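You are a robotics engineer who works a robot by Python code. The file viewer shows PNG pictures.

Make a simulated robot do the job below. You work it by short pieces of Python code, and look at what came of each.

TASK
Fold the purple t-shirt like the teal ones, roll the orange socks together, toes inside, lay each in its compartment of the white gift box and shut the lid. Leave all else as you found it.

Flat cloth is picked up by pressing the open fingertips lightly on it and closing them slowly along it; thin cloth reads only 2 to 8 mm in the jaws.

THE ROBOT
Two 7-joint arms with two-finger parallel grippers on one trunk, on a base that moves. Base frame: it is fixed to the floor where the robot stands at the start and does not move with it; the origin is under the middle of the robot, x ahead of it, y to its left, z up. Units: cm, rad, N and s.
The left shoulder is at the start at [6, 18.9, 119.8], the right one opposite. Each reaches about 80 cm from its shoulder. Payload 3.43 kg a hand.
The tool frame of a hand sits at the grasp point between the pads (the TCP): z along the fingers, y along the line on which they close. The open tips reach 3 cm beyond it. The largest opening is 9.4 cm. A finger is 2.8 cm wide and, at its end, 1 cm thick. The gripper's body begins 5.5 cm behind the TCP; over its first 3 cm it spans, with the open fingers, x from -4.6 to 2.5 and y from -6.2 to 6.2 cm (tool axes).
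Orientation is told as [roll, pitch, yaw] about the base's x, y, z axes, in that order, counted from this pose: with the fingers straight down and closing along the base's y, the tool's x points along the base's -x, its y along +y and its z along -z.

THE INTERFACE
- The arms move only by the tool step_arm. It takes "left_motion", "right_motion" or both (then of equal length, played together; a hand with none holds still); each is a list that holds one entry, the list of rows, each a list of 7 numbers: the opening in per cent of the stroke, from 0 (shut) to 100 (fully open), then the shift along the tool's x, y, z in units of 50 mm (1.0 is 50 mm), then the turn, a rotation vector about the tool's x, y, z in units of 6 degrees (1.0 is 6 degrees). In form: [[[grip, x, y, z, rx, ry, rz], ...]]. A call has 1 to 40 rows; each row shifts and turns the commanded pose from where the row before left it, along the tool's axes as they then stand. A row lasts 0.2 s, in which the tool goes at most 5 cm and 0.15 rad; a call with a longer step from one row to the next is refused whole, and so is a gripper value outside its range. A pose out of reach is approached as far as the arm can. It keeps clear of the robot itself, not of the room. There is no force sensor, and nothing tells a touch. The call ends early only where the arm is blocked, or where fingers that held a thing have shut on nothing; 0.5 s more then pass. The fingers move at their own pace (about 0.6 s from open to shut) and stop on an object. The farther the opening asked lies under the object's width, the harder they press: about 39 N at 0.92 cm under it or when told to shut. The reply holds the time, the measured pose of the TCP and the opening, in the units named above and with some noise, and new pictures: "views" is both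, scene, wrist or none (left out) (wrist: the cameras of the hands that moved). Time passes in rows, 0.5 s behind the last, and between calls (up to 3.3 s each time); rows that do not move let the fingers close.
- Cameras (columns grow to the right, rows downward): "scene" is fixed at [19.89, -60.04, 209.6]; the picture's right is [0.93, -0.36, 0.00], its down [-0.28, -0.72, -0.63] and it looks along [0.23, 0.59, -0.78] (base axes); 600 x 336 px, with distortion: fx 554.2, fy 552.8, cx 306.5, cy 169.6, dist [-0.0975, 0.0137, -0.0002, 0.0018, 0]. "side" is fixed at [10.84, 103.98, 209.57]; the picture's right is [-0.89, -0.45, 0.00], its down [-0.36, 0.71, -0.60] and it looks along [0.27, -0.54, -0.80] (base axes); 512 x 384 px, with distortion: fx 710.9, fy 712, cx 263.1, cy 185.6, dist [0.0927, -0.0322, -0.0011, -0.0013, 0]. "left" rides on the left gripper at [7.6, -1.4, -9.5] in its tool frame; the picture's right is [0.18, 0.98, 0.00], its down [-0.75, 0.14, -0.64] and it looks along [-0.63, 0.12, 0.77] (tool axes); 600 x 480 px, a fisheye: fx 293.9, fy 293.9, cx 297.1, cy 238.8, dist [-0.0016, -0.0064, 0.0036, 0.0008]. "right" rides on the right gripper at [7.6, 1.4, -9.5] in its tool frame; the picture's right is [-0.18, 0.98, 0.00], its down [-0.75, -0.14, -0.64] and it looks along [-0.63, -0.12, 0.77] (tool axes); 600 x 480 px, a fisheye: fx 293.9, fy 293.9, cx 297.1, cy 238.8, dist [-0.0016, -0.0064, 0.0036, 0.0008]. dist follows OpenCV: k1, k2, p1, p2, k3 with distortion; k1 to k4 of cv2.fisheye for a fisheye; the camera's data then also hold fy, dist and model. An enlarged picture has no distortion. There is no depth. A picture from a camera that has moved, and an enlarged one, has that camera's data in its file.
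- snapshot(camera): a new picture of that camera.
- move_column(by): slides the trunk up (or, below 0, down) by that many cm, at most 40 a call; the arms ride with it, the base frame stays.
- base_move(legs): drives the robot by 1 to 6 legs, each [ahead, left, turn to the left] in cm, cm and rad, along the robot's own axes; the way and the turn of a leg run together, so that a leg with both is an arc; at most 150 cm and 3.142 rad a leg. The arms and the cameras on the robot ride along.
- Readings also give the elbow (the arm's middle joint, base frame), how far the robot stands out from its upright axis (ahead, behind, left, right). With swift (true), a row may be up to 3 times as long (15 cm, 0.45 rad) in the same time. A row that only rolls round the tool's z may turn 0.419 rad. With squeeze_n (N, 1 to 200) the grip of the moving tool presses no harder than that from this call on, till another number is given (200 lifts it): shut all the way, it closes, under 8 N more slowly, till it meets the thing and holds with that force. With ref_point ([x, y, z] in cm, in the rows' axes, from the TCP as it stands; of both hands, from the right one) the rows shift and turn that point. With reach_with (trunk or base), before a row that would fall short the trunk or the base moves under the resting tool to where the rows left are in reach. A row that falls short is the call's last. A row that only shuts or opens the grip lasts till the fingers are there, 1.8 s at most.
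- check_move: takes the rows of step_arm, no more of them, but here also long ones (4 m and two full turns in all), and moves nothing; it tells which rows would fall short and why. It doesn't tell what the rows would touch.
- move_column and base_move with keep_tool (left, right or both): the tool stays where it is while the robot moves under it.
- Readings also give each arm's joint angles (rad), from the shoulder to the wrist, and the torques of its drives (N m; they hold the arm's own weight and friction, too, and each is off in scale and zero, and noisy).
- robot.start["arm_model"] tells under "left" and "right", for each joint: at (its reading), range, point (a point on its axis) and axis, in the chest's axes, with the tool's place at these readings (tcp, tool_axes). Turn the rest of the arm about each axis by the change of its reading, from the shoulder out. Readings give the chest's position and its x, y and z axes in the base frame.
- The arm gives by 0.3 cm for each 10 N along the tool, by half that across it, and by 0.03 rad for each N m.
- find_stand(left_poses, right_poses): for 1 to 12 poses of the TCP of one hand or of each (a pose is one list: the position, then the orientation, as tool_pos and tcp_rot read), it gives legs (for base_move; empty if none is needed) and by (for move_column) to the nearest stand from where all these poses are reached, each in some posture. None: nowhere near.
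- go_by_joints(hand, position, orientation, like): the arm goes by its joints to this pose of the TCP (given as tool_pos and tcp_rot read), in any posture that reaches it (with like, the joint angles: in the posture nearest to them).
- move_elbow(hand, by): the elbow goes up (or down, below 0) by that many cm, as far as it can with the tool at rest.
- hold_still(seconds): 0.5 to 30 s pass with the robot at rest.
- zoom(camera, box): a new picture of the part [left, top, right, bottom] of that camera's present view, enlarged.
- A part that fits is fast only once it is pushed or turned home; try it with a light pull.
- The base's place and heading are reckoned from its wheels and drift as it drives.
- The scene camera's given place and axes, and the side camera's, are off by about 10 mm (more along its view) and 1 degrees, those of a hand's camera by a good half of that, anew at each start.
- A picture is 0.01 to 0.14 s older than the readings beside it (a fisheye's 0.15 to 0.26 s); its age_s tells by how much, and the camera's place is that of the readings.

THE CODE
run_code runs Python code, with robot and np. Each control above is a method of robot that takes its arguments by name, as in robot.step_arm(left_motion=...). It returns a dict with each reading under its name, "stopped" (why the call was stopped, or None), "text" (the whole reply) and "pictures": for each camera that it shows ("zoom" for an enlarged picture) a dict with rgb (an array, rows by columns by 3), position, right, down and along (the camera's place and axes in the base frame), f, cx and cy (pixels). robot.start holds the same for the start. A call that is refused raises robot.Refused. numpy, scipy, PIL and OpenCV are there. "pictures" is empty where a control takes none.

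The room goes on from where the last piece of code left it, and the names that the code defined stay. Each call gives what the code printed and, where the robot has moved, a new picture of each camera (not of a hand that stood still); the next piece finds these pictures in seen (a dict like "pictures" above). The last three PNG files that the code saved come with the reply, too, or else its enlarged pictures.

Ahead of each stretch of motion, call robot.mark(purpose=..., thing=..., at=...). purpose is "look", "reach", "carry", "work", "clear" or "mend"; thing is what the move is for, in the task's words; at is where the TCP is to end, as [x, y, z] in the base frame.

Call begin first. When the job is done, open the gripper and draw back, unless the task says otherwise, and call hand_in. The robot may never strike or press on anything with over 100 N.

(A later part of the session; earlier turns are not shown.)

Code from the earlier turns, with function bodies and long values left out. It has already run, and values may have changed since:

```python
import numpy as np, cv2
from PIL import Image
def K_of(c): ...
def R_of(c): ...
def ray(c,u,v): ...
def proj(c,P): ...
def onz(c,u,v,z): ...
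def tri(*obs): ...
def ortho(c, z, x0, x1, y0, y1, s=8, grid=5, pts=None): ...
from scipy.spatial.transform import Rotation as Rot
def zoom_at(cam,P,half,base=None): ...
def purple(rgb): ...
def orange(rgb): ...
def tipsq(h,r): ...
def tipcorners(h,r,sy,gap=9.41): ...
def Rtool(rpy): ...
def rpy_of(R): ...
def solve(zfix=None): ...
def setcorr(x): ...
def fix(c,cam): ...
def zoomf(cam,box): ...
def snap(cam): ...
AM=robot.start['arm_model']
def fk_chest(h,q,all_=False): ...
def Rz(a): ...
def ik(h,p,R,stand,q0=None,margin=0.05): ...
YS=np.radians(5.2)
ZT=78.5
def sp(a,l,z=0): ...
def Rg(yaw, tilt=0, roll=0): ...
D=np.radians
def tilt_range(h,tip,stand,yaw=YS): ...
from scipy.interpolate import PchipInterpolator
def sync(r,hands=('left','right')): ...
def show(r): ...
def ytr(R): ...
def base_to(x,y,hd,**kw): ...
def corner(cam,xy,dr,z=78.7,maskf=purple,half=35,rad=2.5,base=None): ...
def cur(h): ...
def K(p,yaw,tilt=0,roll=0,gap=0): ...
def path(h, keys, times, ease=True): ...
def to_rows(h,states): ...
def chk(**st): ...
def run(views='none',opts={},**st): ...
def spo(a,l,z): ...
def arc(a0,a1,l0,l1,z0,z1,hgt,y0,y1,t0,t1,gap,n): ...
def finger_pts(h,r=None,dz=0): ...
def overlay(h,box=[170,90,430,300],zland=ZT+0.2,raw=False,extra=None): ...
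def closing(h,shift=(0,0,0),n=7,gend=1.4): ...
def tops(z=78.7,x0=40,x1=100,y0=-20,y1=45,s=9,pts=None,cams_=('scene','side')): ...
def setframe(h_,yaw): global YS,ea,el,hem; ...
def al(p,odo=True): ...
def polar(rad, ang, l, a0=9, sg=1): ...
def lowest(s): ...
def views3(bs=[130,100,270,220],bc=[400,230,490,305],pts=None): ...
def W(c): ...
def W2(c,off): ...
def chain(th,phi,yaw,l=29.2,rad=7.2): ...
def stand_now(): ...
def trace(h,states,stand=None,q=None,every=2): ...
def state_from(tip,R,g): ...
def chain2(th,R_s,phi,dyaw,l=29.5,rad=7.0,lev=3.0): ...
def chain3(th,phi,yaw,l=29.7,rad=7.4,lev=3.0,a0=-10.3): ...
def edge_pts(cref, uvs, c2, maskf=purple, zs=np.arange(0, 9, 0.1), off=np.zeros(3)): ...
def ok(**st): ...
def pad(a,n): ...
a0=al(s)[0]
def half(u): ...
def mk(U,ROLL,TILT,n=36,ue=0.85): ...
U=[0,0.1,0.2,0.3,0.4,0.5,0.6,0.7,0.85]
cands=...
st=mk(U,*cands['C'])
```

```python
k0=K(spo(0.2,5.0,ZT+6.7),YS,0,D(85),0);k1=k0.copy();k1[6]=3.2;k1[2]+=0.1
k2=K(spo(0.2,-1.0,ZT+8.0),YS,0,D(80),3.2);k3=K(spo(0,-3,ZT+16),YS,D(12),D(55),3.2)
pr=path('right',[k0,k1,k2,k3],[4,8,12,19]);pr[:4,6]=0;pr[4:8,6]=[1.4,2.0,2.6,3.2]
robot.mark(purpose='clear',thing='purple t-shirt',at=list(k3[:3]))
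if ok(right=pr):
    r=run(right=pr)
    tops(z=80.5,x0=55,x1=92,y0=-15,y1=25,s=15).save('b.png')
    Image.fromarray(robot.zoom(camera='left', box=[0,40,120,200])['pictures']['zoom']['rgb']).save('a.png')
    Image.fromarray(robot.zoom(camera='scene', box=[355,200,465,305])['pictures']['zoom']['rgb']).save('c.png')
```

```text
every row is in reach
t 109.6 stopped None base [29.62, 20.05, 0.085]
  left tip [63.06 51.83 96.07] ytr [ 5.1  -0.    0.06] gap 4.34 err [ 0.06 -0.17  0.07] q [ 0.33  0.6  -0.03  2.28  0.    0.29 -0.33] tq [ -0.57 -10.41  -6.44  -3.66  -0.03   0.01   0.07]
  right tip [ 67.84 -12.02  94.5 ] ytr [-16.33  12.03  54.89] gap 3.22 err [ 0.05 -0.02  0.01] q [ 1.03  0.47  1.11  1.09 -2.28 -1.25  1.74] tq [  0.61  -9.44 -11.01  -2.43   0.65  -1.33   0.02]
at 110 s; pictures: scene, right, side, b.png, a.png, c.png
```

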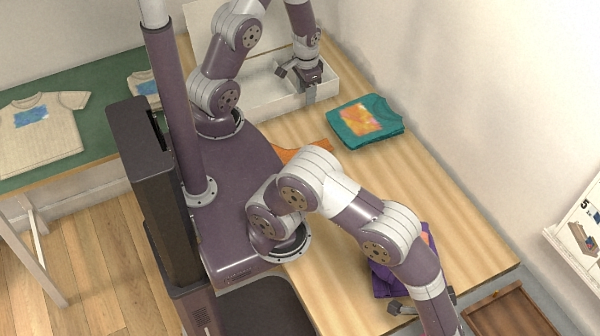

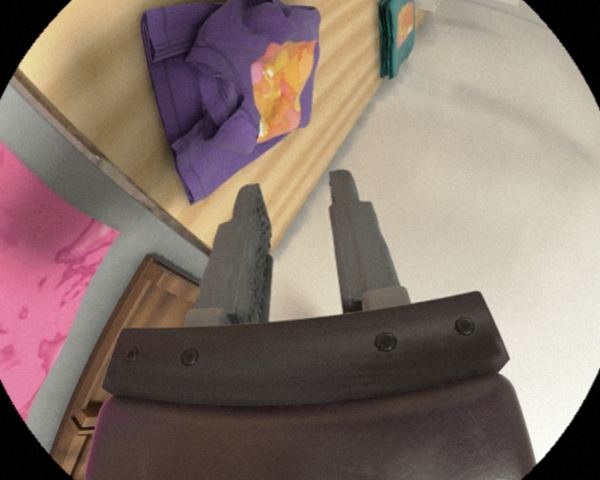

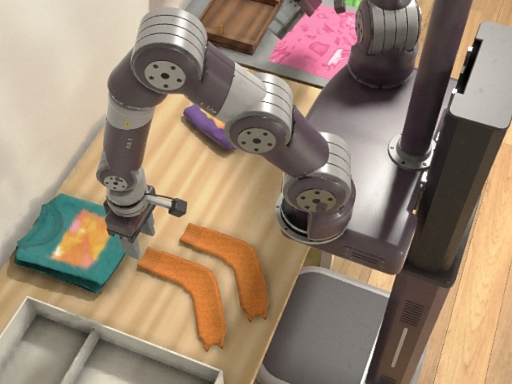

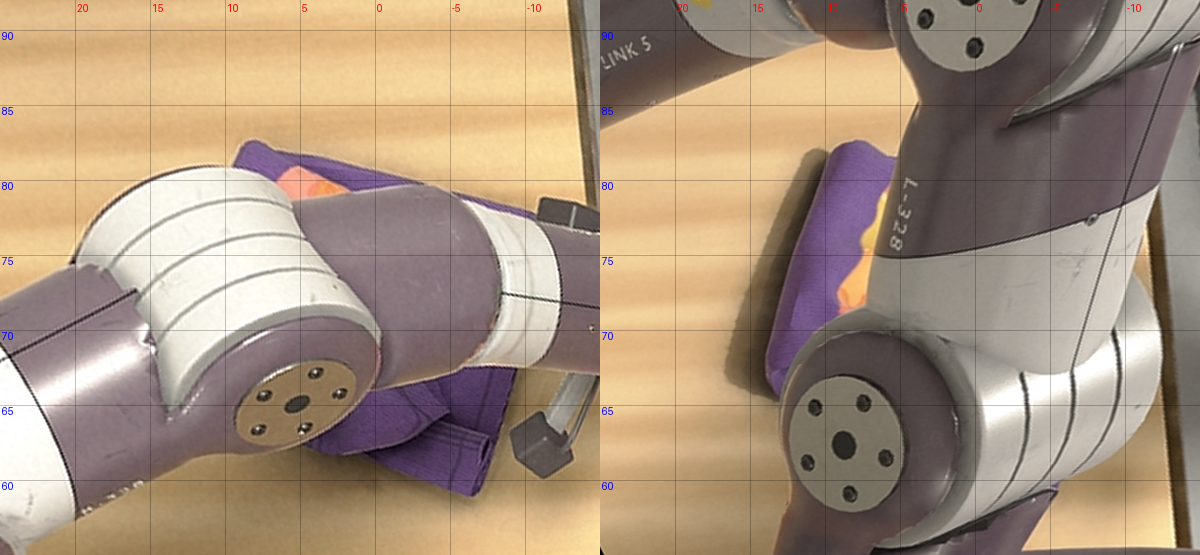

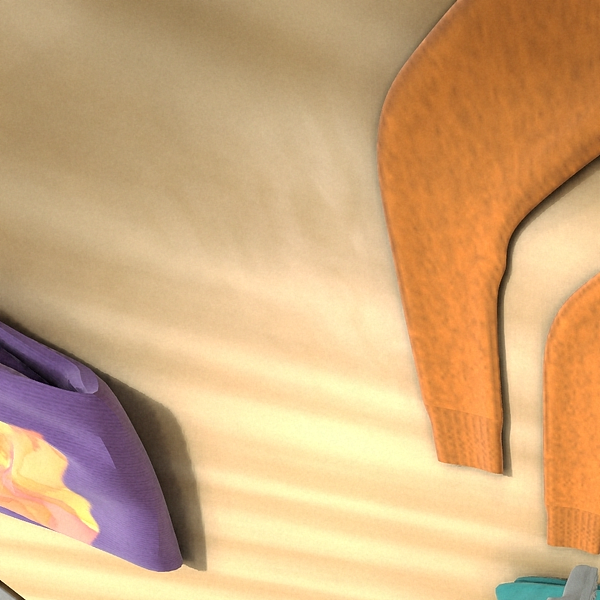

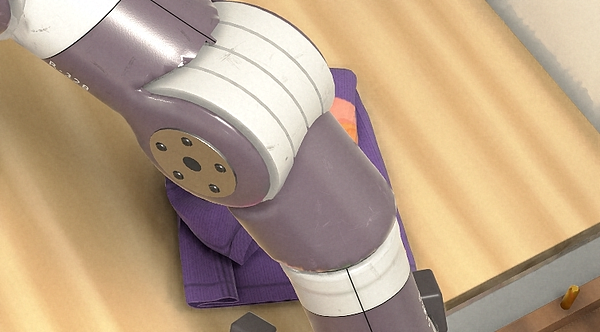

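```python
cA=zoomf('right',[125,0,335,215]);Image.fromarray(cA['rgb']).save('a.png')
ortho(snap('right'),80.5,55,88,-15,18,20).save('b.png')
```

```text
at 110 s; pictures: a.png, b.png
```

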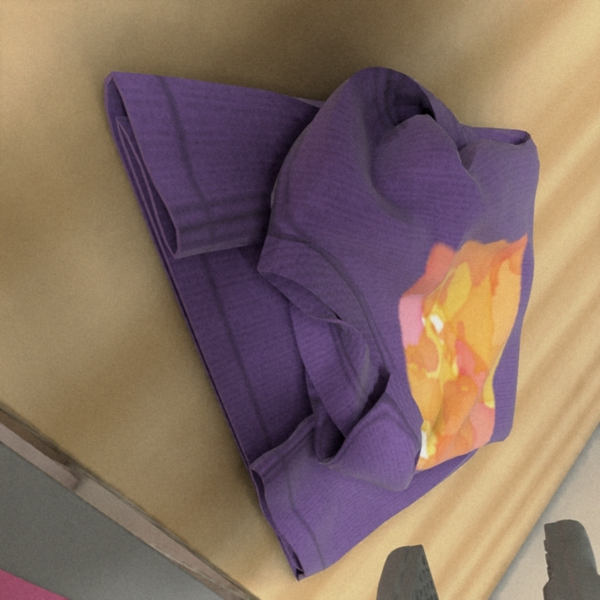

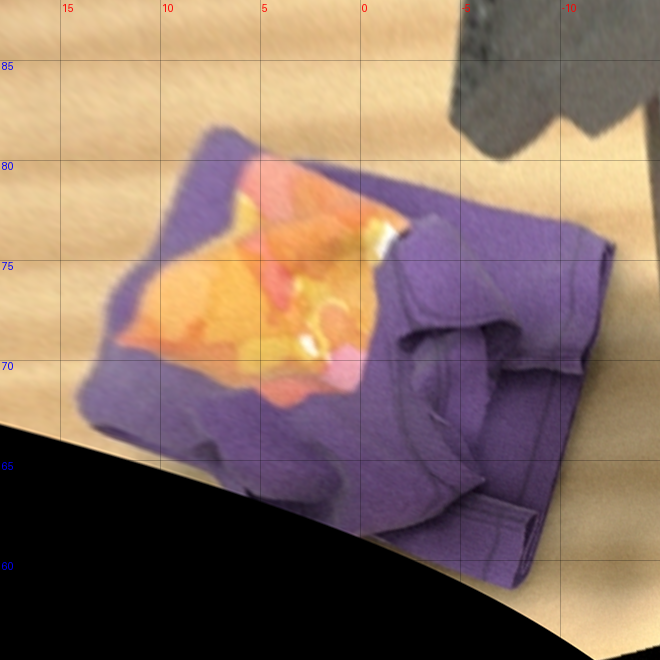

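```python
robot.mark(purpose='mend',thing='purple t-shirt',at=list(spo(0,6,ZT+15)))
pr=path('right',[K(spo(1,2,ZT+15.5),YS,D(26),D(22),3.0),K(spo(0.5,5,ZT+14),YS,D(20),D(2),2.5),K(spo(-1,7,ZT+12),YS,D(3),D(0),2.0)],[7,12,18])
if ok(right=pr):
    r=run(right=pr)
    cA=zoomf('right',[130,0,480,330]);Image.fromarray(cA['rgb']).save('a.png')
    ortho(snap('right'),81,55,88,-15,18,20).save('b.png')
    Image.fromarray(robot.zoom(camera='scene', box=[355,200,465,305])['pictures']['zoom']['rgb']).save('c.png')
```

```text
every row is in reach
t 115.2 stopped None base [29.62, 20.05, 0.085]
  left tip [63.04 51.88 96.06] ytr [ 5.1 -0.   0. ] gap 4.34 err [ 0.04 -0.12  0.06] q [ 0.34  0.62 -0.08  2.31  0.    0.29 -0.33] tq [ -0.51 -10.33  -6.21  -3.87  -0.12   0.04   0.11]
  right tip [69.63 -2.15 90.46] ytr [-16.21   2.98  -0.11] gap 2.02 err [ 0.06 -0.05 -0.04] q [ 0.19  0.46  0.53  1.94 -0.06  0.16  0.24] tq [ 0.34 -8.99 -9.45 -1.84  0.17  0.05  0.02]
at 115 s; pictures: scene, right, side, a.png, b.png, c.png
```

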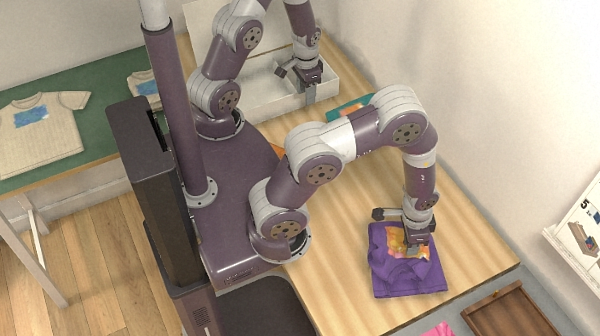

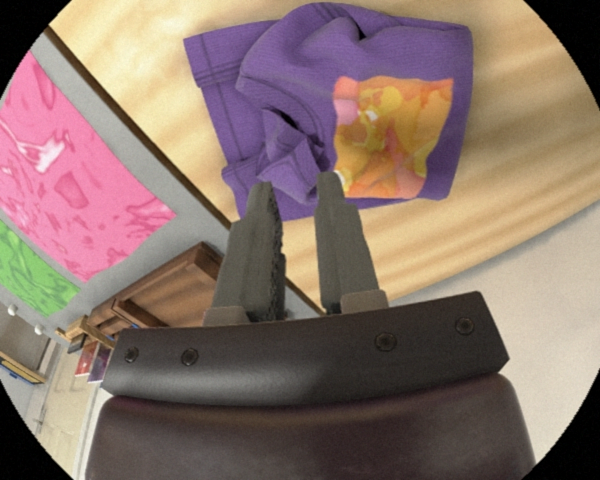

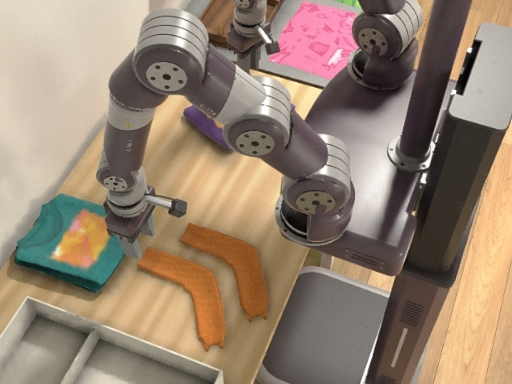

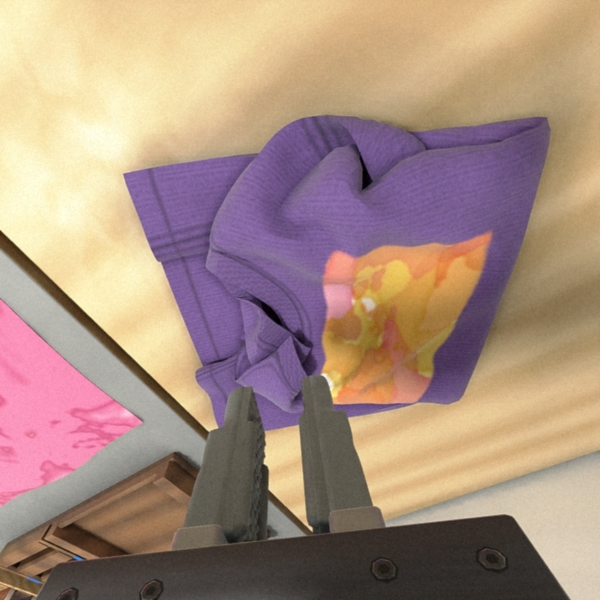

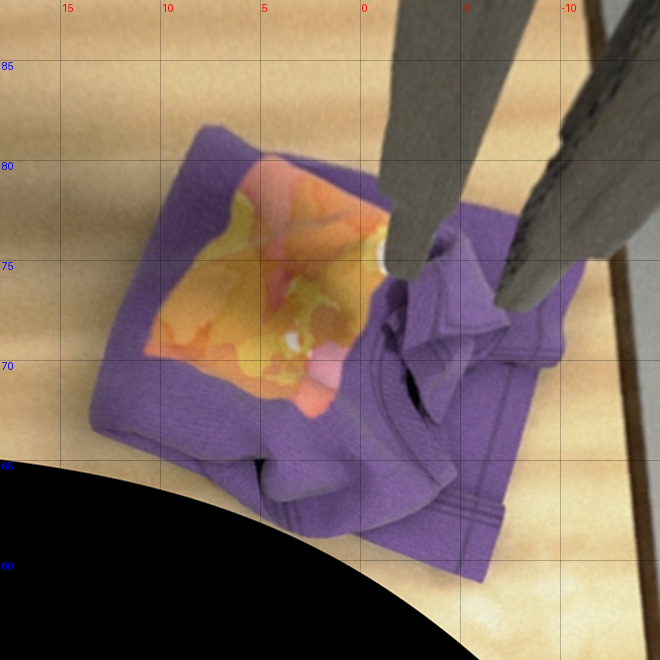

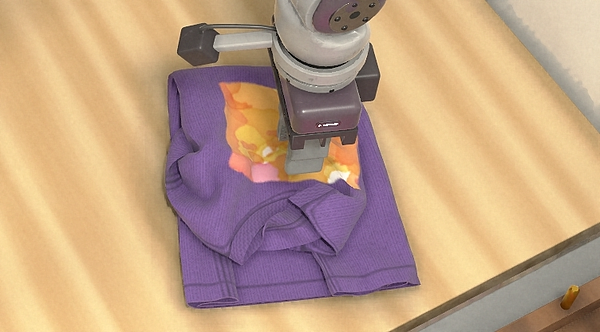

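```python
cC=zoomf('scene',[355,200,465,305])
p1=onz(cA,123,173,79.2);p2=onz(cC,186,304,79.2);print(p1,p2,p1-p2)
p3=onz(cA,546,118,80.5);p4=onz(cC,169,74,80.5);print(p3-p4)
off=np.r_[(p1-p2)[:2],0];cAw=W2(cA,off)
for n,a,b in (('near horn',(207,265),(237,265)),('far horn',(233,380),(333,258)),('ruck',(352,147),(197,150)),('print NT',(330,253),(228,166)),('print NB',(492,233),(219,82)),('print FT',(328,382),(338,177)),('fold near',(546,118),(169,74)),('near flap hem',(160,262),(237,303)),('far flap hem',(196,372),(331,295)),('seam near',(322,122),(172,178)),('collar far',(305,352),(300,190))):
    P,e=tri((cAw,*a),(cC,*b));print(n,al(P,False),'h %.1f'%(P[2]-ZT),'e %.2f'%e[0])
Image.fromarray(zoomf('right',[220,60,350,215])['rgb']).save('a.png')
Image.fromarray(zoomf('scene',[385,250,450,300])['rgb']).save('b.png')
Image.fromarray(zoomf('right',[230,0,400,110])['rgb']).save('c.png')
```

```text
[58.6  -6.68 79.2 ] [59.18 -5.91 79.2 ] [-0.58 -0.77  0.  ]
[-0.59 -0.6   0.  ]
near horn [-5.1   3.15] h 0.7 e 0.20
far horn [2.78 2.55] h 1.8 e 0.28
ruck [-8.28 11.54] h 6.1 e 0.64
print NT [-4.81 10.8 ] h 3.8 e 0.10
print NB [-3.63 20.32] h 2.2 e 0.09
print FT [ 4.79 10.05] h 1.7 e 0.07
fold near [-7.98 21.75] h 2.1 e 0.07
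near flap hem [-5.71  0.01] h 0.2 e 0.14
far flap hem [ 2.01 -0.38] h 1.0 e 0.21
seam near [-9.77 10.95] h 2.5 e 0.19
collar far [1.1  8.54] h 2.9 e 0.21
at 115 s; pictures: a.png, b.png, c.png
```

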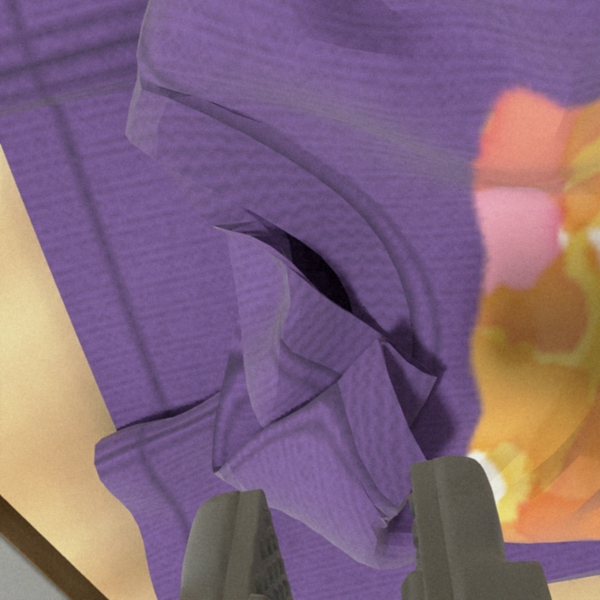

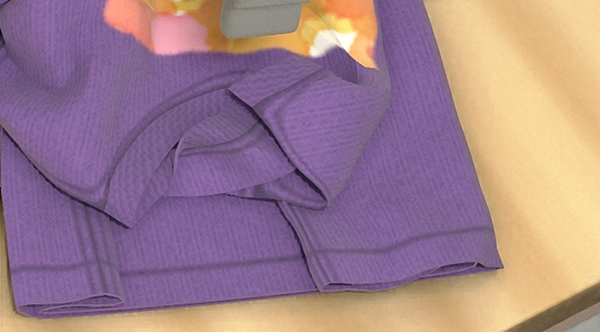

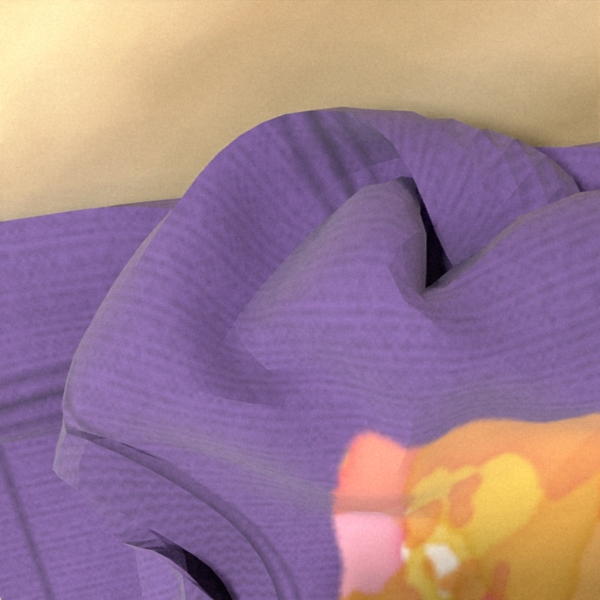

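```python
OFF=np.array([-0.6,-0.65,0])
kA=K(spo(1.2,17.8,79.95),YS-D(90),D(33),0,7.0)
pl=path('left',[K([70,28,92],YS-D(40),D(18),0,6.0),kA+[0.8,2.5,5,0,0,0,0],kA],[11,21,26])
y74=YS+D(90)
kS=K(spo(-3.0,8.0,ZT+6.5),y74,D(15),D(-15),1.4)
pr=pad(path('right',[K(spo(-2,5,ZT+10),YS+D(50),D(8),D(-8),1.4),kS],[11,20]),26)
robot.mark(purpose='mend',thing='purple t-shirt',at=list(kA[:3]+[0.5,1.6,2.5]))
if ok(left=pl,right=pr):
    r=run(left=pl,right=pr)
    Image.fromarray(zoomf('scene',[355,200,465,305])['rgb']).save('c.png')
    b,cr=overlay('right',[170,60,430,280],ZT+2);Image.fromarray(b).save('a.png')
```

```text
every row is in reach
t 121.5 stopped None base [29.62, 20.05, 0.085]
  left tip [74.5   7.23 80.02] ytr [-106.     32.83   -0.06] gap 6.88 err [ 0.14 -0.11  0.07] q [-0.5   1.13  0.68  0.69  0.88  0.77 -2.12] tq [ -1.07 -14.21  -7.97  -4.98   0.19   0.16   0.13]
  right tip [67.59 -0.91 85.  ] ytr [ 73.8   15.18 -14.78] gap 1.41 err [-0.03  0.01  0.  ] q [ 0.35  0.03  1.46  1.51 -1.08 -0.29 -0.42] tq [ 0.12 -6.66 -9.52 -1.67  0.36 -0.41 -0.07]
at 122 s; pictures: scene, right, left, side, c.png, a.png
```

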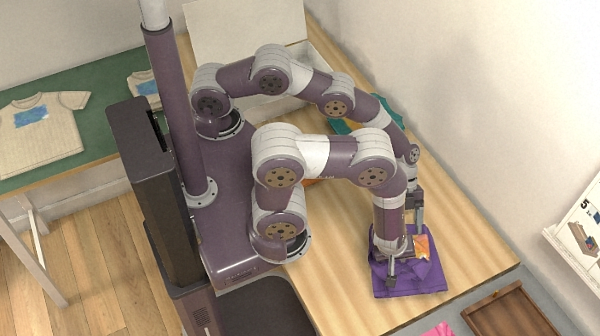

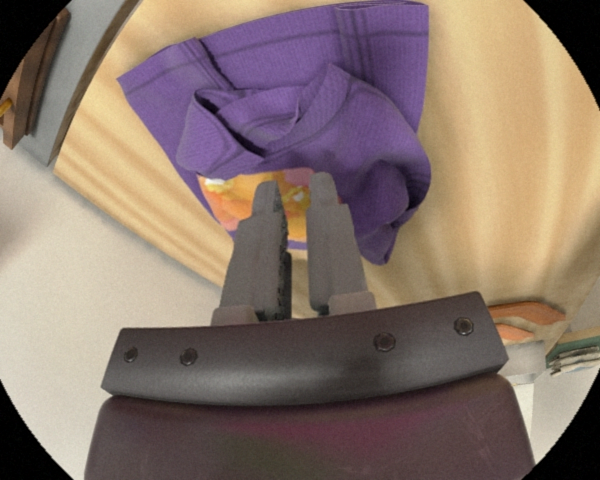

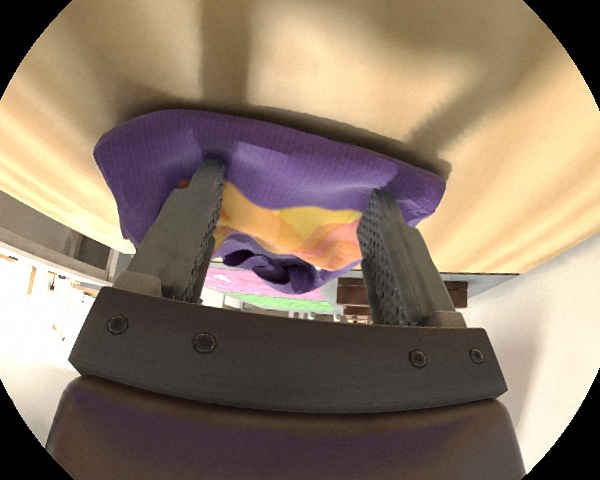

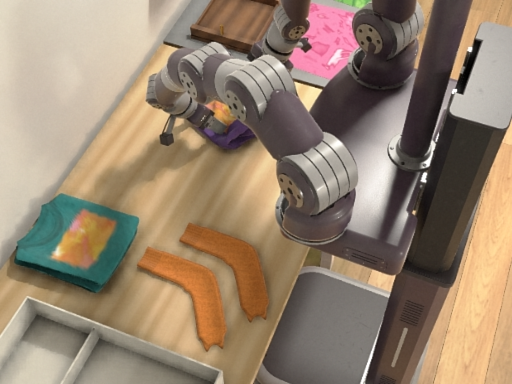

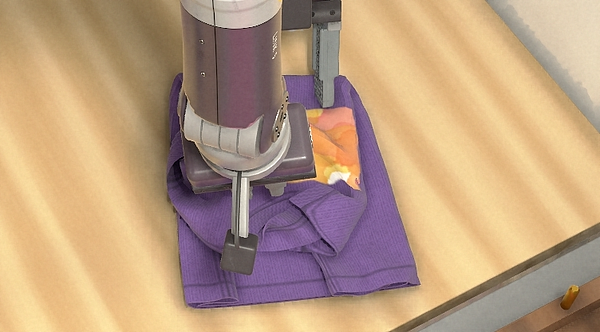

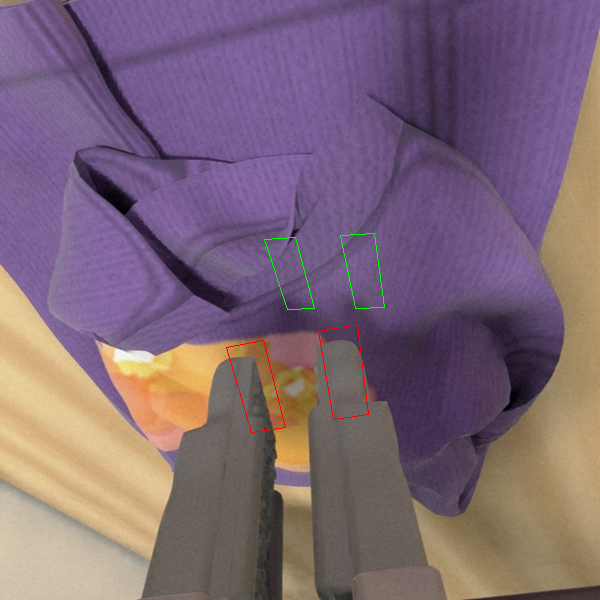

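```python
Ro=(y74,D(12),D(-15))
pr=path('right',[K(spo(-2.9,7.6,ZT+2.6),*Ro,1.4),K(spo(-1.2,7.3,ZT+1.9),*Ro,1.4),K(spo(3.5,5.8,ZT+1.8),*Ro,1.4),K(spo(7.5,3.6,ZT+1.7),*Ro,1.4),K(spo(8.8,2.8,ZT+3.2),*Ro,1.4),K(spo(4,6,ZT+9),y74,D(15),D(-8),1.4),K(spo(-6,11,ZT+9),y74,D(20),D(-5),1.4)],[3,5,10,15,17,21,26])
if ok(right=pr):
    r=run(right=pr)
    Image.fromarray(zoomf('scene',[355,200,465,305])['rgb']).save('c.png')
    cA=zoomf('right',[60,0,400,260]);Image.fromarray(cA['rgb']).save('a.png')
```

```text
every row is in reach
t 127.1 stopped None base [29.62, 20.05, 0.085]
  left tip [74.52  7.2  80.04] ytr [-105.88   32.83   -0.06] gap 6.88 err [ 0.16 -0.14  0.09] q [-0.5   1.15  0.68  0.68  0.88  0.77 -2.12] tq [ -0.79 -14.72  -8.    -5.06   0.2    0.1    0.1 ]
  right tip [65.65  2.8  87.57] ytr [73.68 20.   -5.1 ] gap 1.41 err [0.08 0.02 0.07] q [ 0.32  0.36  0.89  1.91 -1.21 -0.37 -0.3 ] tq [ 0.96 -7.49 -8.56 -0.7   0.22 -0.57  0.  ]
at 127 s; pictures: scene, right, side, c.png, a.png
```

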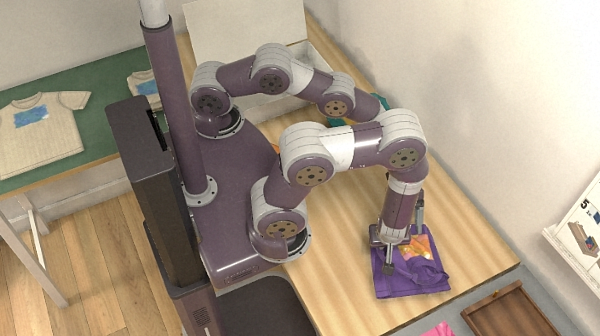

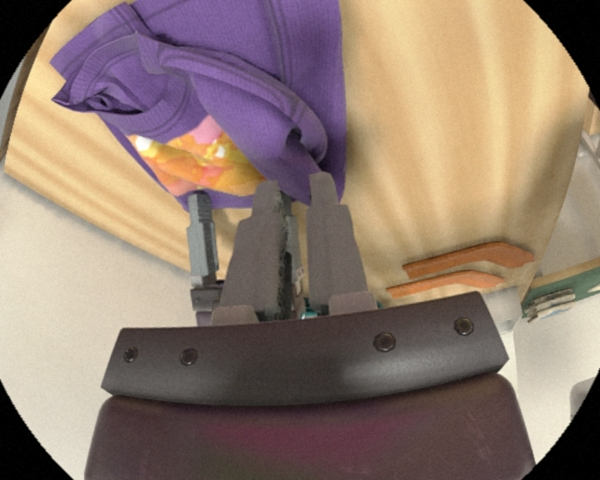

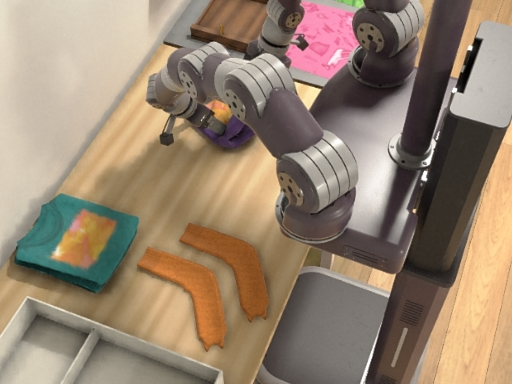

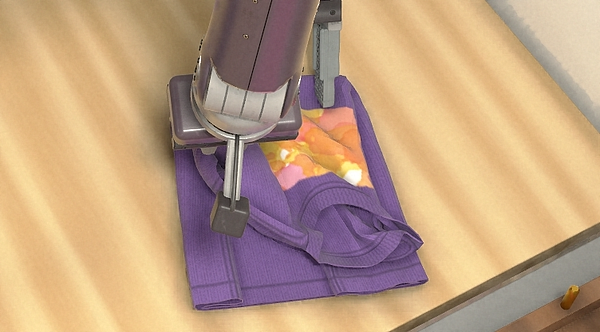

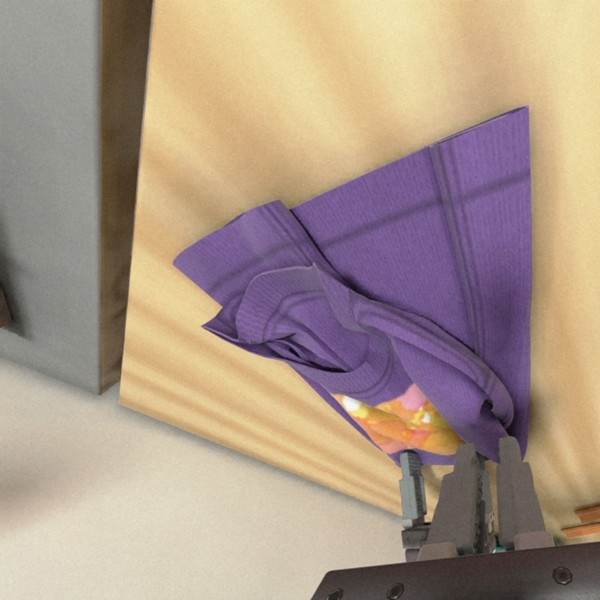

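```python
cA=zoomf('right',[130,0,360,215]);Image.fromarray(cA['rgb']).save('a.png')
cL_=zoomf('left',[80,100,460,320]);Image.fromarray(cL_['rgb']).save('b.png')
cB=zoomf('side',[195,95,275,155]);cC=zoomf('scene',[368,235,455,302]);Image.fromarray(np.hstack([cB['rgb'][:332],cC['rgb']])).save('c.png')
```

```text
at 127 s; pictures: a.png, b.png, c.png
```

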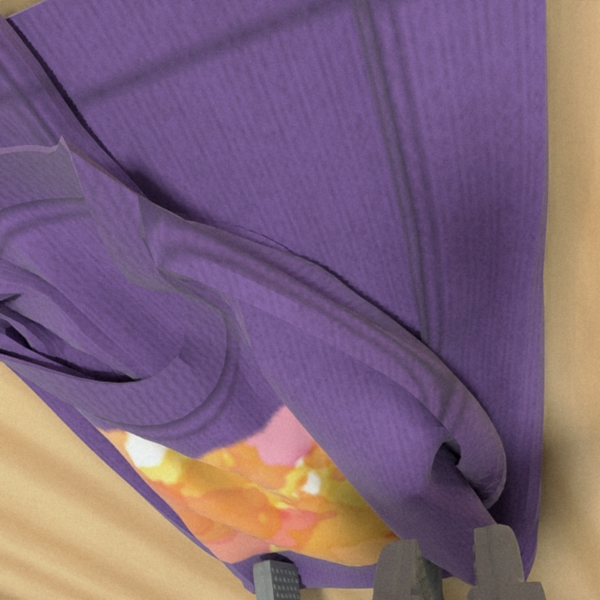

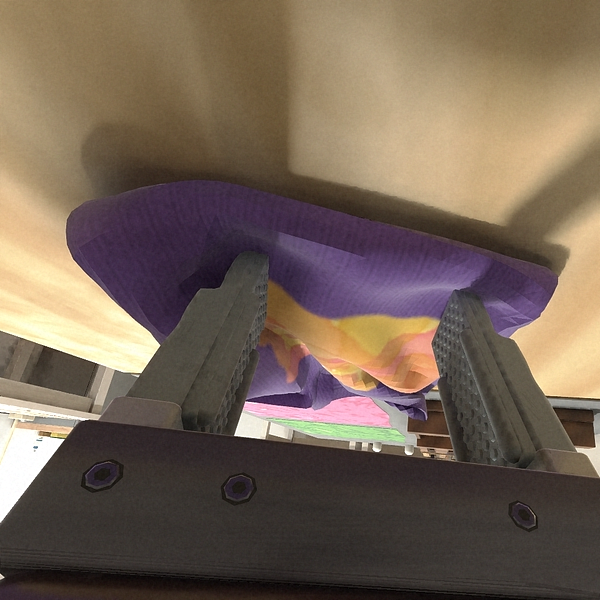

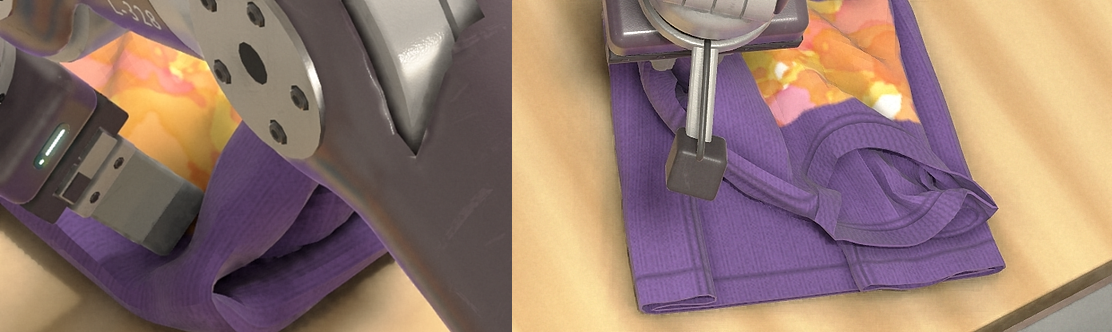

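```python
cR1=snap('right');cRz=zoomf('right',[40,0,380,260])
cAw=W2(cA,OFF)
for n,a,b in (('near horn',(63,137),(322,238)),('collar base',(160,270),(306,192)),('print pink',(287,405),(268,128)),('collar front',(130,425),(370,122))):
    P,e=tri((cAw,*a),(cC,*b));print(n,al(P,False),'h %.1f'%(P[2]-ZT),'e %.2f'%e[0])
c_=cC['rgb'].copy()
for uv,col in (((200,222),(255,0,0)),((300,258),(0,255,0)),((420,335),(0,0,255)),((505,460),(255,255,0)),((250,350),(0,255,255)),((330,460),(255,0,255))):
    Ps=np.array([onz(cAw,*uv,ZT+z_) for z_ in range(0,7)]);print(col,[tuple(np.round(al(p,False),1)) for p in Ps[1:5]])
    for i,(u,v) in enumerate(proj(cC,Ps)): cv2.circle(c_,(int(u),int(v)),3 if i==0 else 1,col,-1)
Image.fromarray(cv2.resize(c_,None,fx=2,fy=2,interpolation=cv2.INTER_CUBIC)).save('c.png')
```

```text
near horn [1.02 1.71] h 3.2 e 0.23
collar base [0.66 4.33] h 3.4 e 0.20
print pink [-0.78  8.2 ] h 3.9 e 0.29
collar front [4.87 8.05] h 3.7 e 0.22
(255, 0, 0) [(np.float64(0.3), np.float64(4.5)), (np.float64(-0.2), np.float64(4.2)), (np.float64(-0.7), np.float64(3.9)), (np.float64(-1.2), np.float64(3.6))]
(0, 255, 0) [(np.float64(-2.0), np.float64(5.9)), (np.float64(-2.4), np.float64(5.5)), (np.float64(-2.8), np.float64(5.2)), (np.float64(-3.1), np.float64(4.8))]
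(0, 0, 255) [(np.float64(-4.9), np.float64(8.8)), (np.float64(-5.1), np.float64(8.3)), (np.float64(-5.3), np.float64(7.7)), (np.float64(-5.5), np.float64(7.2))]
(255, 255, 0) [(np.float64(-7.1), np.float64(14.6)), (np.float64(-7.2), np.float64(13.7)), (np.float64(-7.2), np.float64(12.8)), (np.float64(-7.3), np.float64(12.0))]
(0, 255, 255) [(np.float64(1.0), np.float64(8.1)), (np.float64(0.4), np.float64(7.6)), (np.float64(-0.1), np.float64(7.1)), (np.float64(-0.7), np.float64(6.6))]
(255, 0, 255) [(np.float64(0.2), np.float64(13.1)), (np.float64(-0.3), np.float64(12.3)), (np.float64(-0.8), np.float64(11.5)), (np.float64(-1.3), np.float64(10.7))]
at 127 s; pictures: c.png
```

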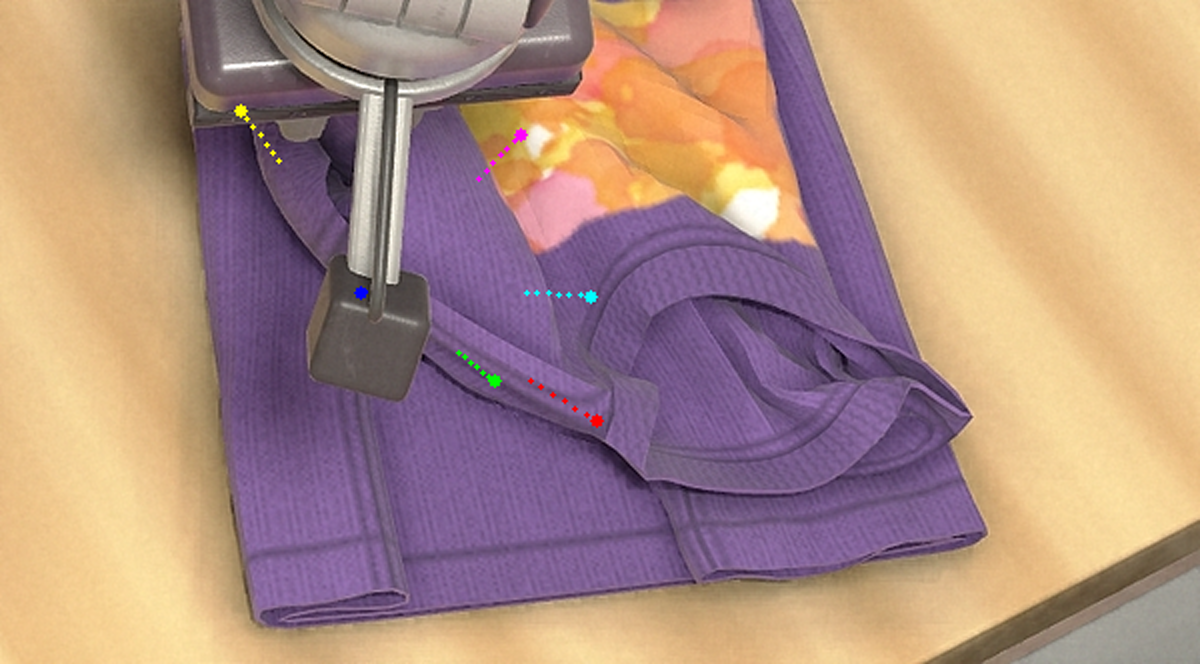

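```python
yG=YS+D(136)
kG=K(spo(-3.35,6.85,ZT+1.2),yG,0,0,3.4)
pr=path('right',[kG+[0,0,5,0,0,0,0],kG],[10,15])
robot.mark(purpose='mend',thing='purple t-shirt',at=list(spo(-8.5,2.2,ZT+5)))
if ok(right=pr):
    r=run(right=pr[:12])
    b,cr=overlay('right',[170,60,430,280],ZT+2.5);Image.fromarray(b).save('a.png')
    Image.fromarray(zoomf('scene',[355,200,465,305])['rgb']).save('c.png')
```

```text
every row is in reach
t 130.0 stopped None base [29.62, 20.05, 0.085]
  left tip [74.51  7.2  80.04] ytr [-105.88   32.83   -0.06] gap 6.88 err [ 0.15 -0.14  0.09] q [-0.5   1.14  0.68  0.68  0.88  0.77 -2.12] tq [ -0.95 -13.88  -8.38  -5.12   0.17   0.15   0.08]
  right tip [66.99 -1.93 82.61] ytr [119.92   0.11  -0.06] gap 3.5 err [0.02 0.   0.01] q [ 0.2   0.67  0.64  1.82 -1.9  -0.   -0.31] tq [  0.52 -10.05  -8.83  -1.12   0.31   0.16  -0.05]
at 130 s; pictures: scene, right, side, a.png, c.png
```

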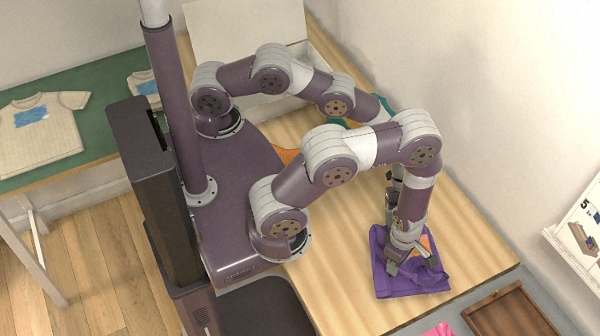

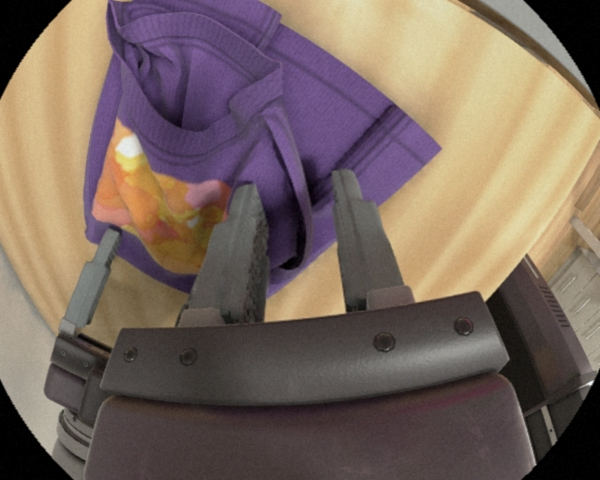

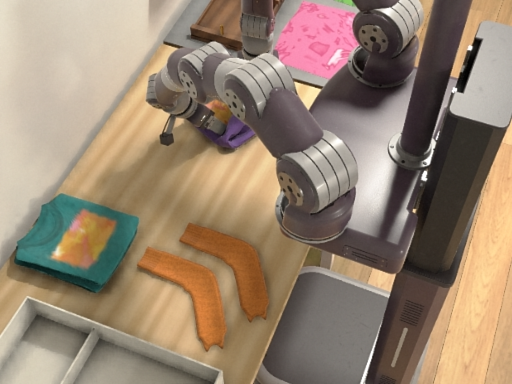

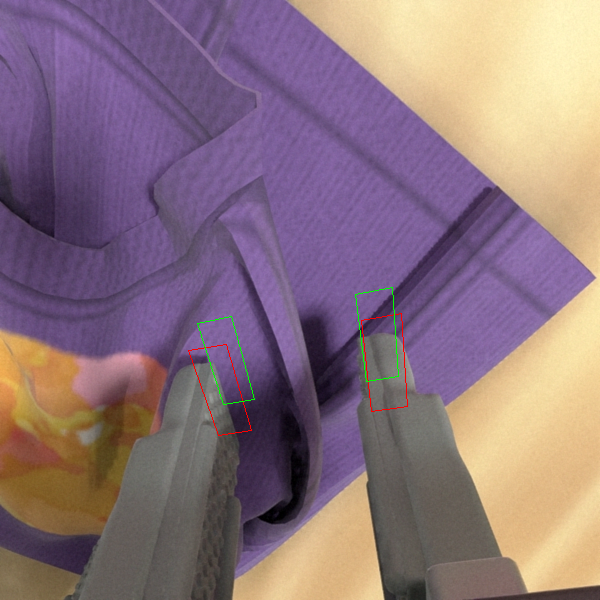

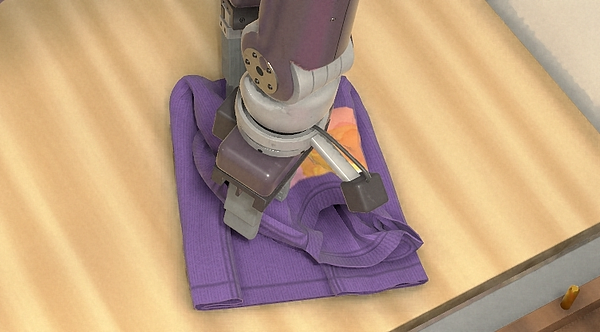

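```python
k1=K(spo(-3.6,6.6,ZT+1.55),yG,0,0,3.5)
k2=k1+[0.15,0.1,0,0,0,0,0];k2[6]=0
pr=np.vstack([path('right',[k1],[4])]+[[k1+(k2-k1)*u] for u in (0.3,0.6)]+[[k2+[0,0,0.02*i,0,0,0,0]] for i in range(3)])
r=run(right=pr)
if r['right_finger_gap']>0.15:
    k3=K(spo(-8.6,2.6,ZT+2.9),yG+D(15),0,D(-38),0)
    pr=path('right',[K(spo(-4.6,5.8,ZT+2.8),yG+D(3),0,D(-10),0),k3],[4,13])
    if ok(right=pr): r=run(right=pr)
Image.fromarray(zoomf('scene',[355,200,465,305])['rgb']).save('c.png')
```

```text
t 133.5 stopped None base [29.62, 20.05, 0.085]
  left tip [74.52  7.2  80.04] ytr [-105.88   32.83   -0.06] gap 6.88 err [ 0.16 -0.14  0.09] q [-0.5   1.14  0.68  0.68  0.88  0.77 -2.12] tq [ -0.8  -14.27  -8.11  -5.     0.15   0.13   0.08]
  right tip [66.88 -1.99 80.12] ytr [119.92   0.29  -0.11] gap 0.24 err [0.07 0.   0.03] q [ 0.2   0.69  0.78  1.68 -1.9  -0.01 -0.32] tq [ 0.77 -9.34 -8.29 -1.    0.28  0.2  -0.05]
every row is in reach
t 136.3 stopped None base [29.62, 20.05, 0.085]
  left tip [74.47  7.15 80.  ] ytr [-106.     32.89    0.  ] gap 6.86 err [ 0.11 -0.18  0.05] q [-0.5   1.15  0.68  0.68  0.89  0.77 -2.12] tq [ -0.13 -14.61  -8.62  -5.16   0.07  -0.06   0.13]
  right tip [60.8 -4.5 81.4] ytr [134.93   0.11 -38.39] gap 0.24 err [ 0.04  0.07 -0.01] q [ 0.97  0.27  1.63  1.26 -1.64 -0.67 -1.62] tq [ 0.27 -6.1  -7.25 -0.95  0.28 -0.51 -0.01]
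at 136 s; pictures: scene, right, side, c.png
```

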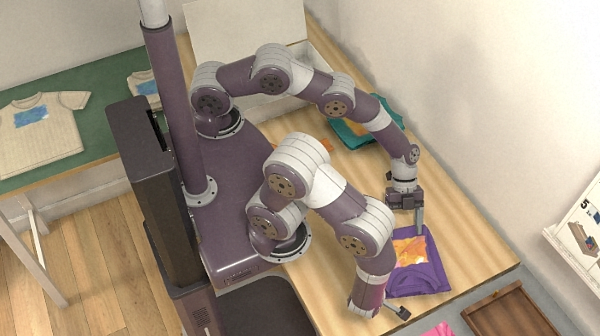

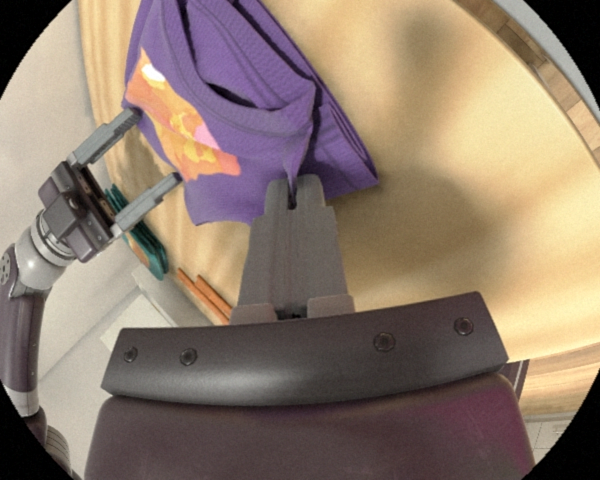

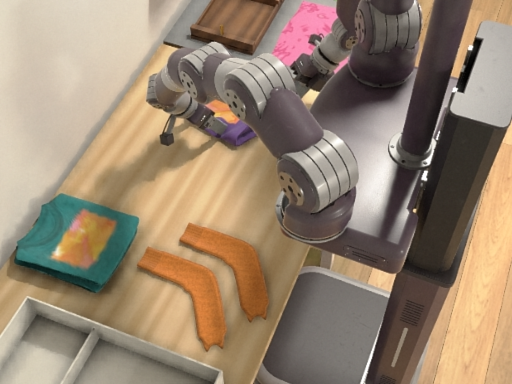

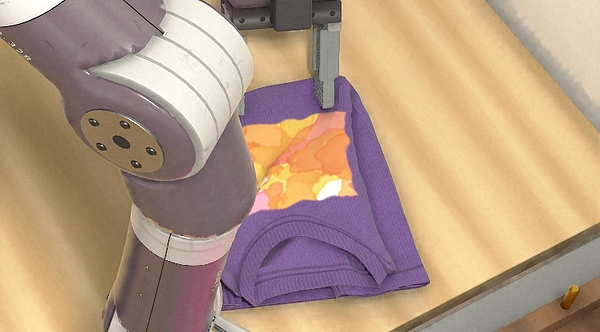

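```python
k4=K(spo(-8.2,2.7,ZT+2.3),yG+D(15),0,D(-38),0);k5=k4.copy();k5[6]=2.2;k5[2]+=0.2
R=Rg(*k5[3:6]);k6=k5.copy();k6[:3]-=4*R[:,2]
k7=K([58,2,92],D(75),D(0),D(-12),3.5)
pr=path('right',[k4,k5,k6,k7],[2,5,9,22]);pr[:2,6]=0;pr[2:5,6]=[1.3,1.8,2.2]
cL=cur('left')
pl=path('left',[cL,cL+[0.8,2.7,5,0,0,0,0],K([70,28,94],D(-45),D(15),0,5.0)],[5,10,22])
robot.mark(purpose='clear',thing='purple t-shirt',at=[58,2,95])
if ok(left=pl,right=pr):
    r=run(left=pl,right=pr)
    tops(z=80.5,x0=55,x1=92,y0=-15,y1=25,s=15).save('b.png')
    Image.fromarray(zoomf('scene',[355,200,465,305])['rgb']).save('c.png')
    Image.fromarray(zoomf('right',[60,0,400,300])['rgb']).save('a.png')
```

```text
right hand would fall short: row 16, 17, 18, 19, 20, 21 (row 16: the arm would meet the robot's body; short by 0.5 cm and 0.052 rad; another posture of the arm reaches the last pose; with reach_with the robot looks for a place from which the rows are in reach)
at 136 s; pictures: scene, side
```

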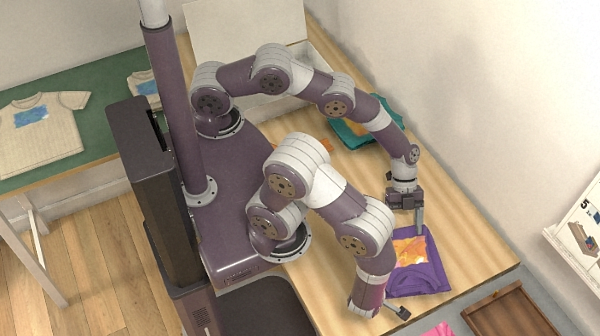

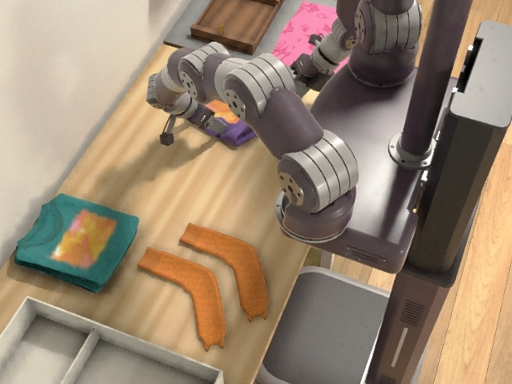

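```python
pr=path('right',[k4,k5,k6,K([63,-2,90],D(100),D(0),D(-30),2.8),K([69,3,94],D(45),D(3),D(-3),3.5)],[2,5,9,17,27]);pr[:2,6]=0;pr[2:5,6]=[1.3,1.8,2.2]
pl=path('left',[cL,cL+[0.8,2.7,5,0,0,0,0],K([70,34,94],D(-20),D(5),0,5.0)],[5,10,27])
robot.mark(purpose='clear',thing='purple t-shirt',at=[69,3,97])
if ok(left=pl,right=pr):
    r=run(left=pl,right=pr)
    tops(z=80.5,x0=55,x1=92,y0=-15,y1=25,s=15).save('b.png')
    Image.fromarray(zoomf('scene',[355,200,465,305])['rgb']).save('c.png')
    Image.fromarray(zoomf('right',[60,0,400,300])['rgb']).save('a.png')
```

```text
right hand would fall short: row 26 (row 26: joint 7 at its end (1 is at the shoulder); short by 0.5 cm and 0.052 rad; another posture of the arm reaches the last pose; with reach_with the robot looks for a place from which the rows are in reach)
at 136 s; pictures: scene, side
```

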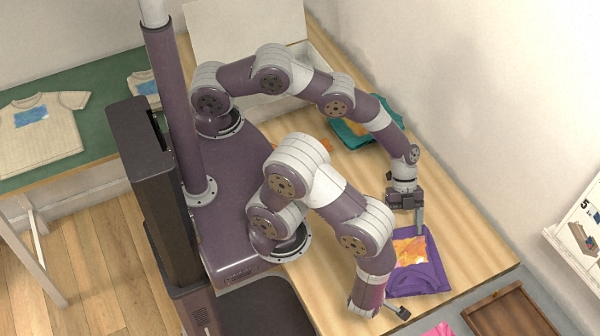

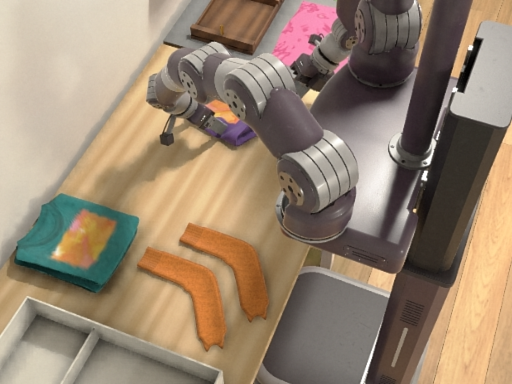

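```python
def Rl(yaw,az,lean):
    return Rot.from_rotvec(np.array([np.sin(az),-np.cos(az),0])*lean).as_matrix()@Rg(yaw)
def KL(p,yaw,az,lean,gap): return state_from(np.array(p,float),Rl(D(yaw),D(az),D(lean)),gap)
def azof(h,p):
    s=stand_now();sh=np.array(s[:2])+Rz(s[2])[:2,:2]@np.array(AM[h]['point'][0][:2]);return np.degrees(np.arctan2(p[1]-sh[1],p[0]-sh[0]))
print(Rl(0,0,0.3)[:,2],azof('right',[64,-2]),azof('right',[69,3]))
pr=path('right',[k4,k5,k6,KL([64,-2,90],100,-2,32,2.8),KL([67,1,93],70,-1,18,3.2),KL([69,3,94],45,2,0,3.5)],[2,5,9,16,22,28]);pr[:2,6]=0;pr[2:5,6]=[1.3,1.8,2.2]
pl=pad(pl,28)
if ok(left=pl,right=pr):
    r=run(left=pl,right=pr)
    tops(z=80.5,x0=55,x1=92,y0=-15,y1=25,s=15).save('b.png')
    Image.fromarray(zoomf('scene',[355,200,465,305])['rgb']).save('c.png')
    Image.fromarray(zoomf('right',[60,0,400,300])['rgb']).save('a.png')
```

```text
[ 0.3   0.   -0.96] -6.797551269736782 3.266841766536034
right hand would fall short: row 26, 27 (row 26: the arm can't take that pose from this posture; short by 0.6 cm and 0.105 rad; another posture of the arm reaches the last pose; with reach_with the robot looks for a place from which the rows are in reach)
at 136 s; pictures: scene, side
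```

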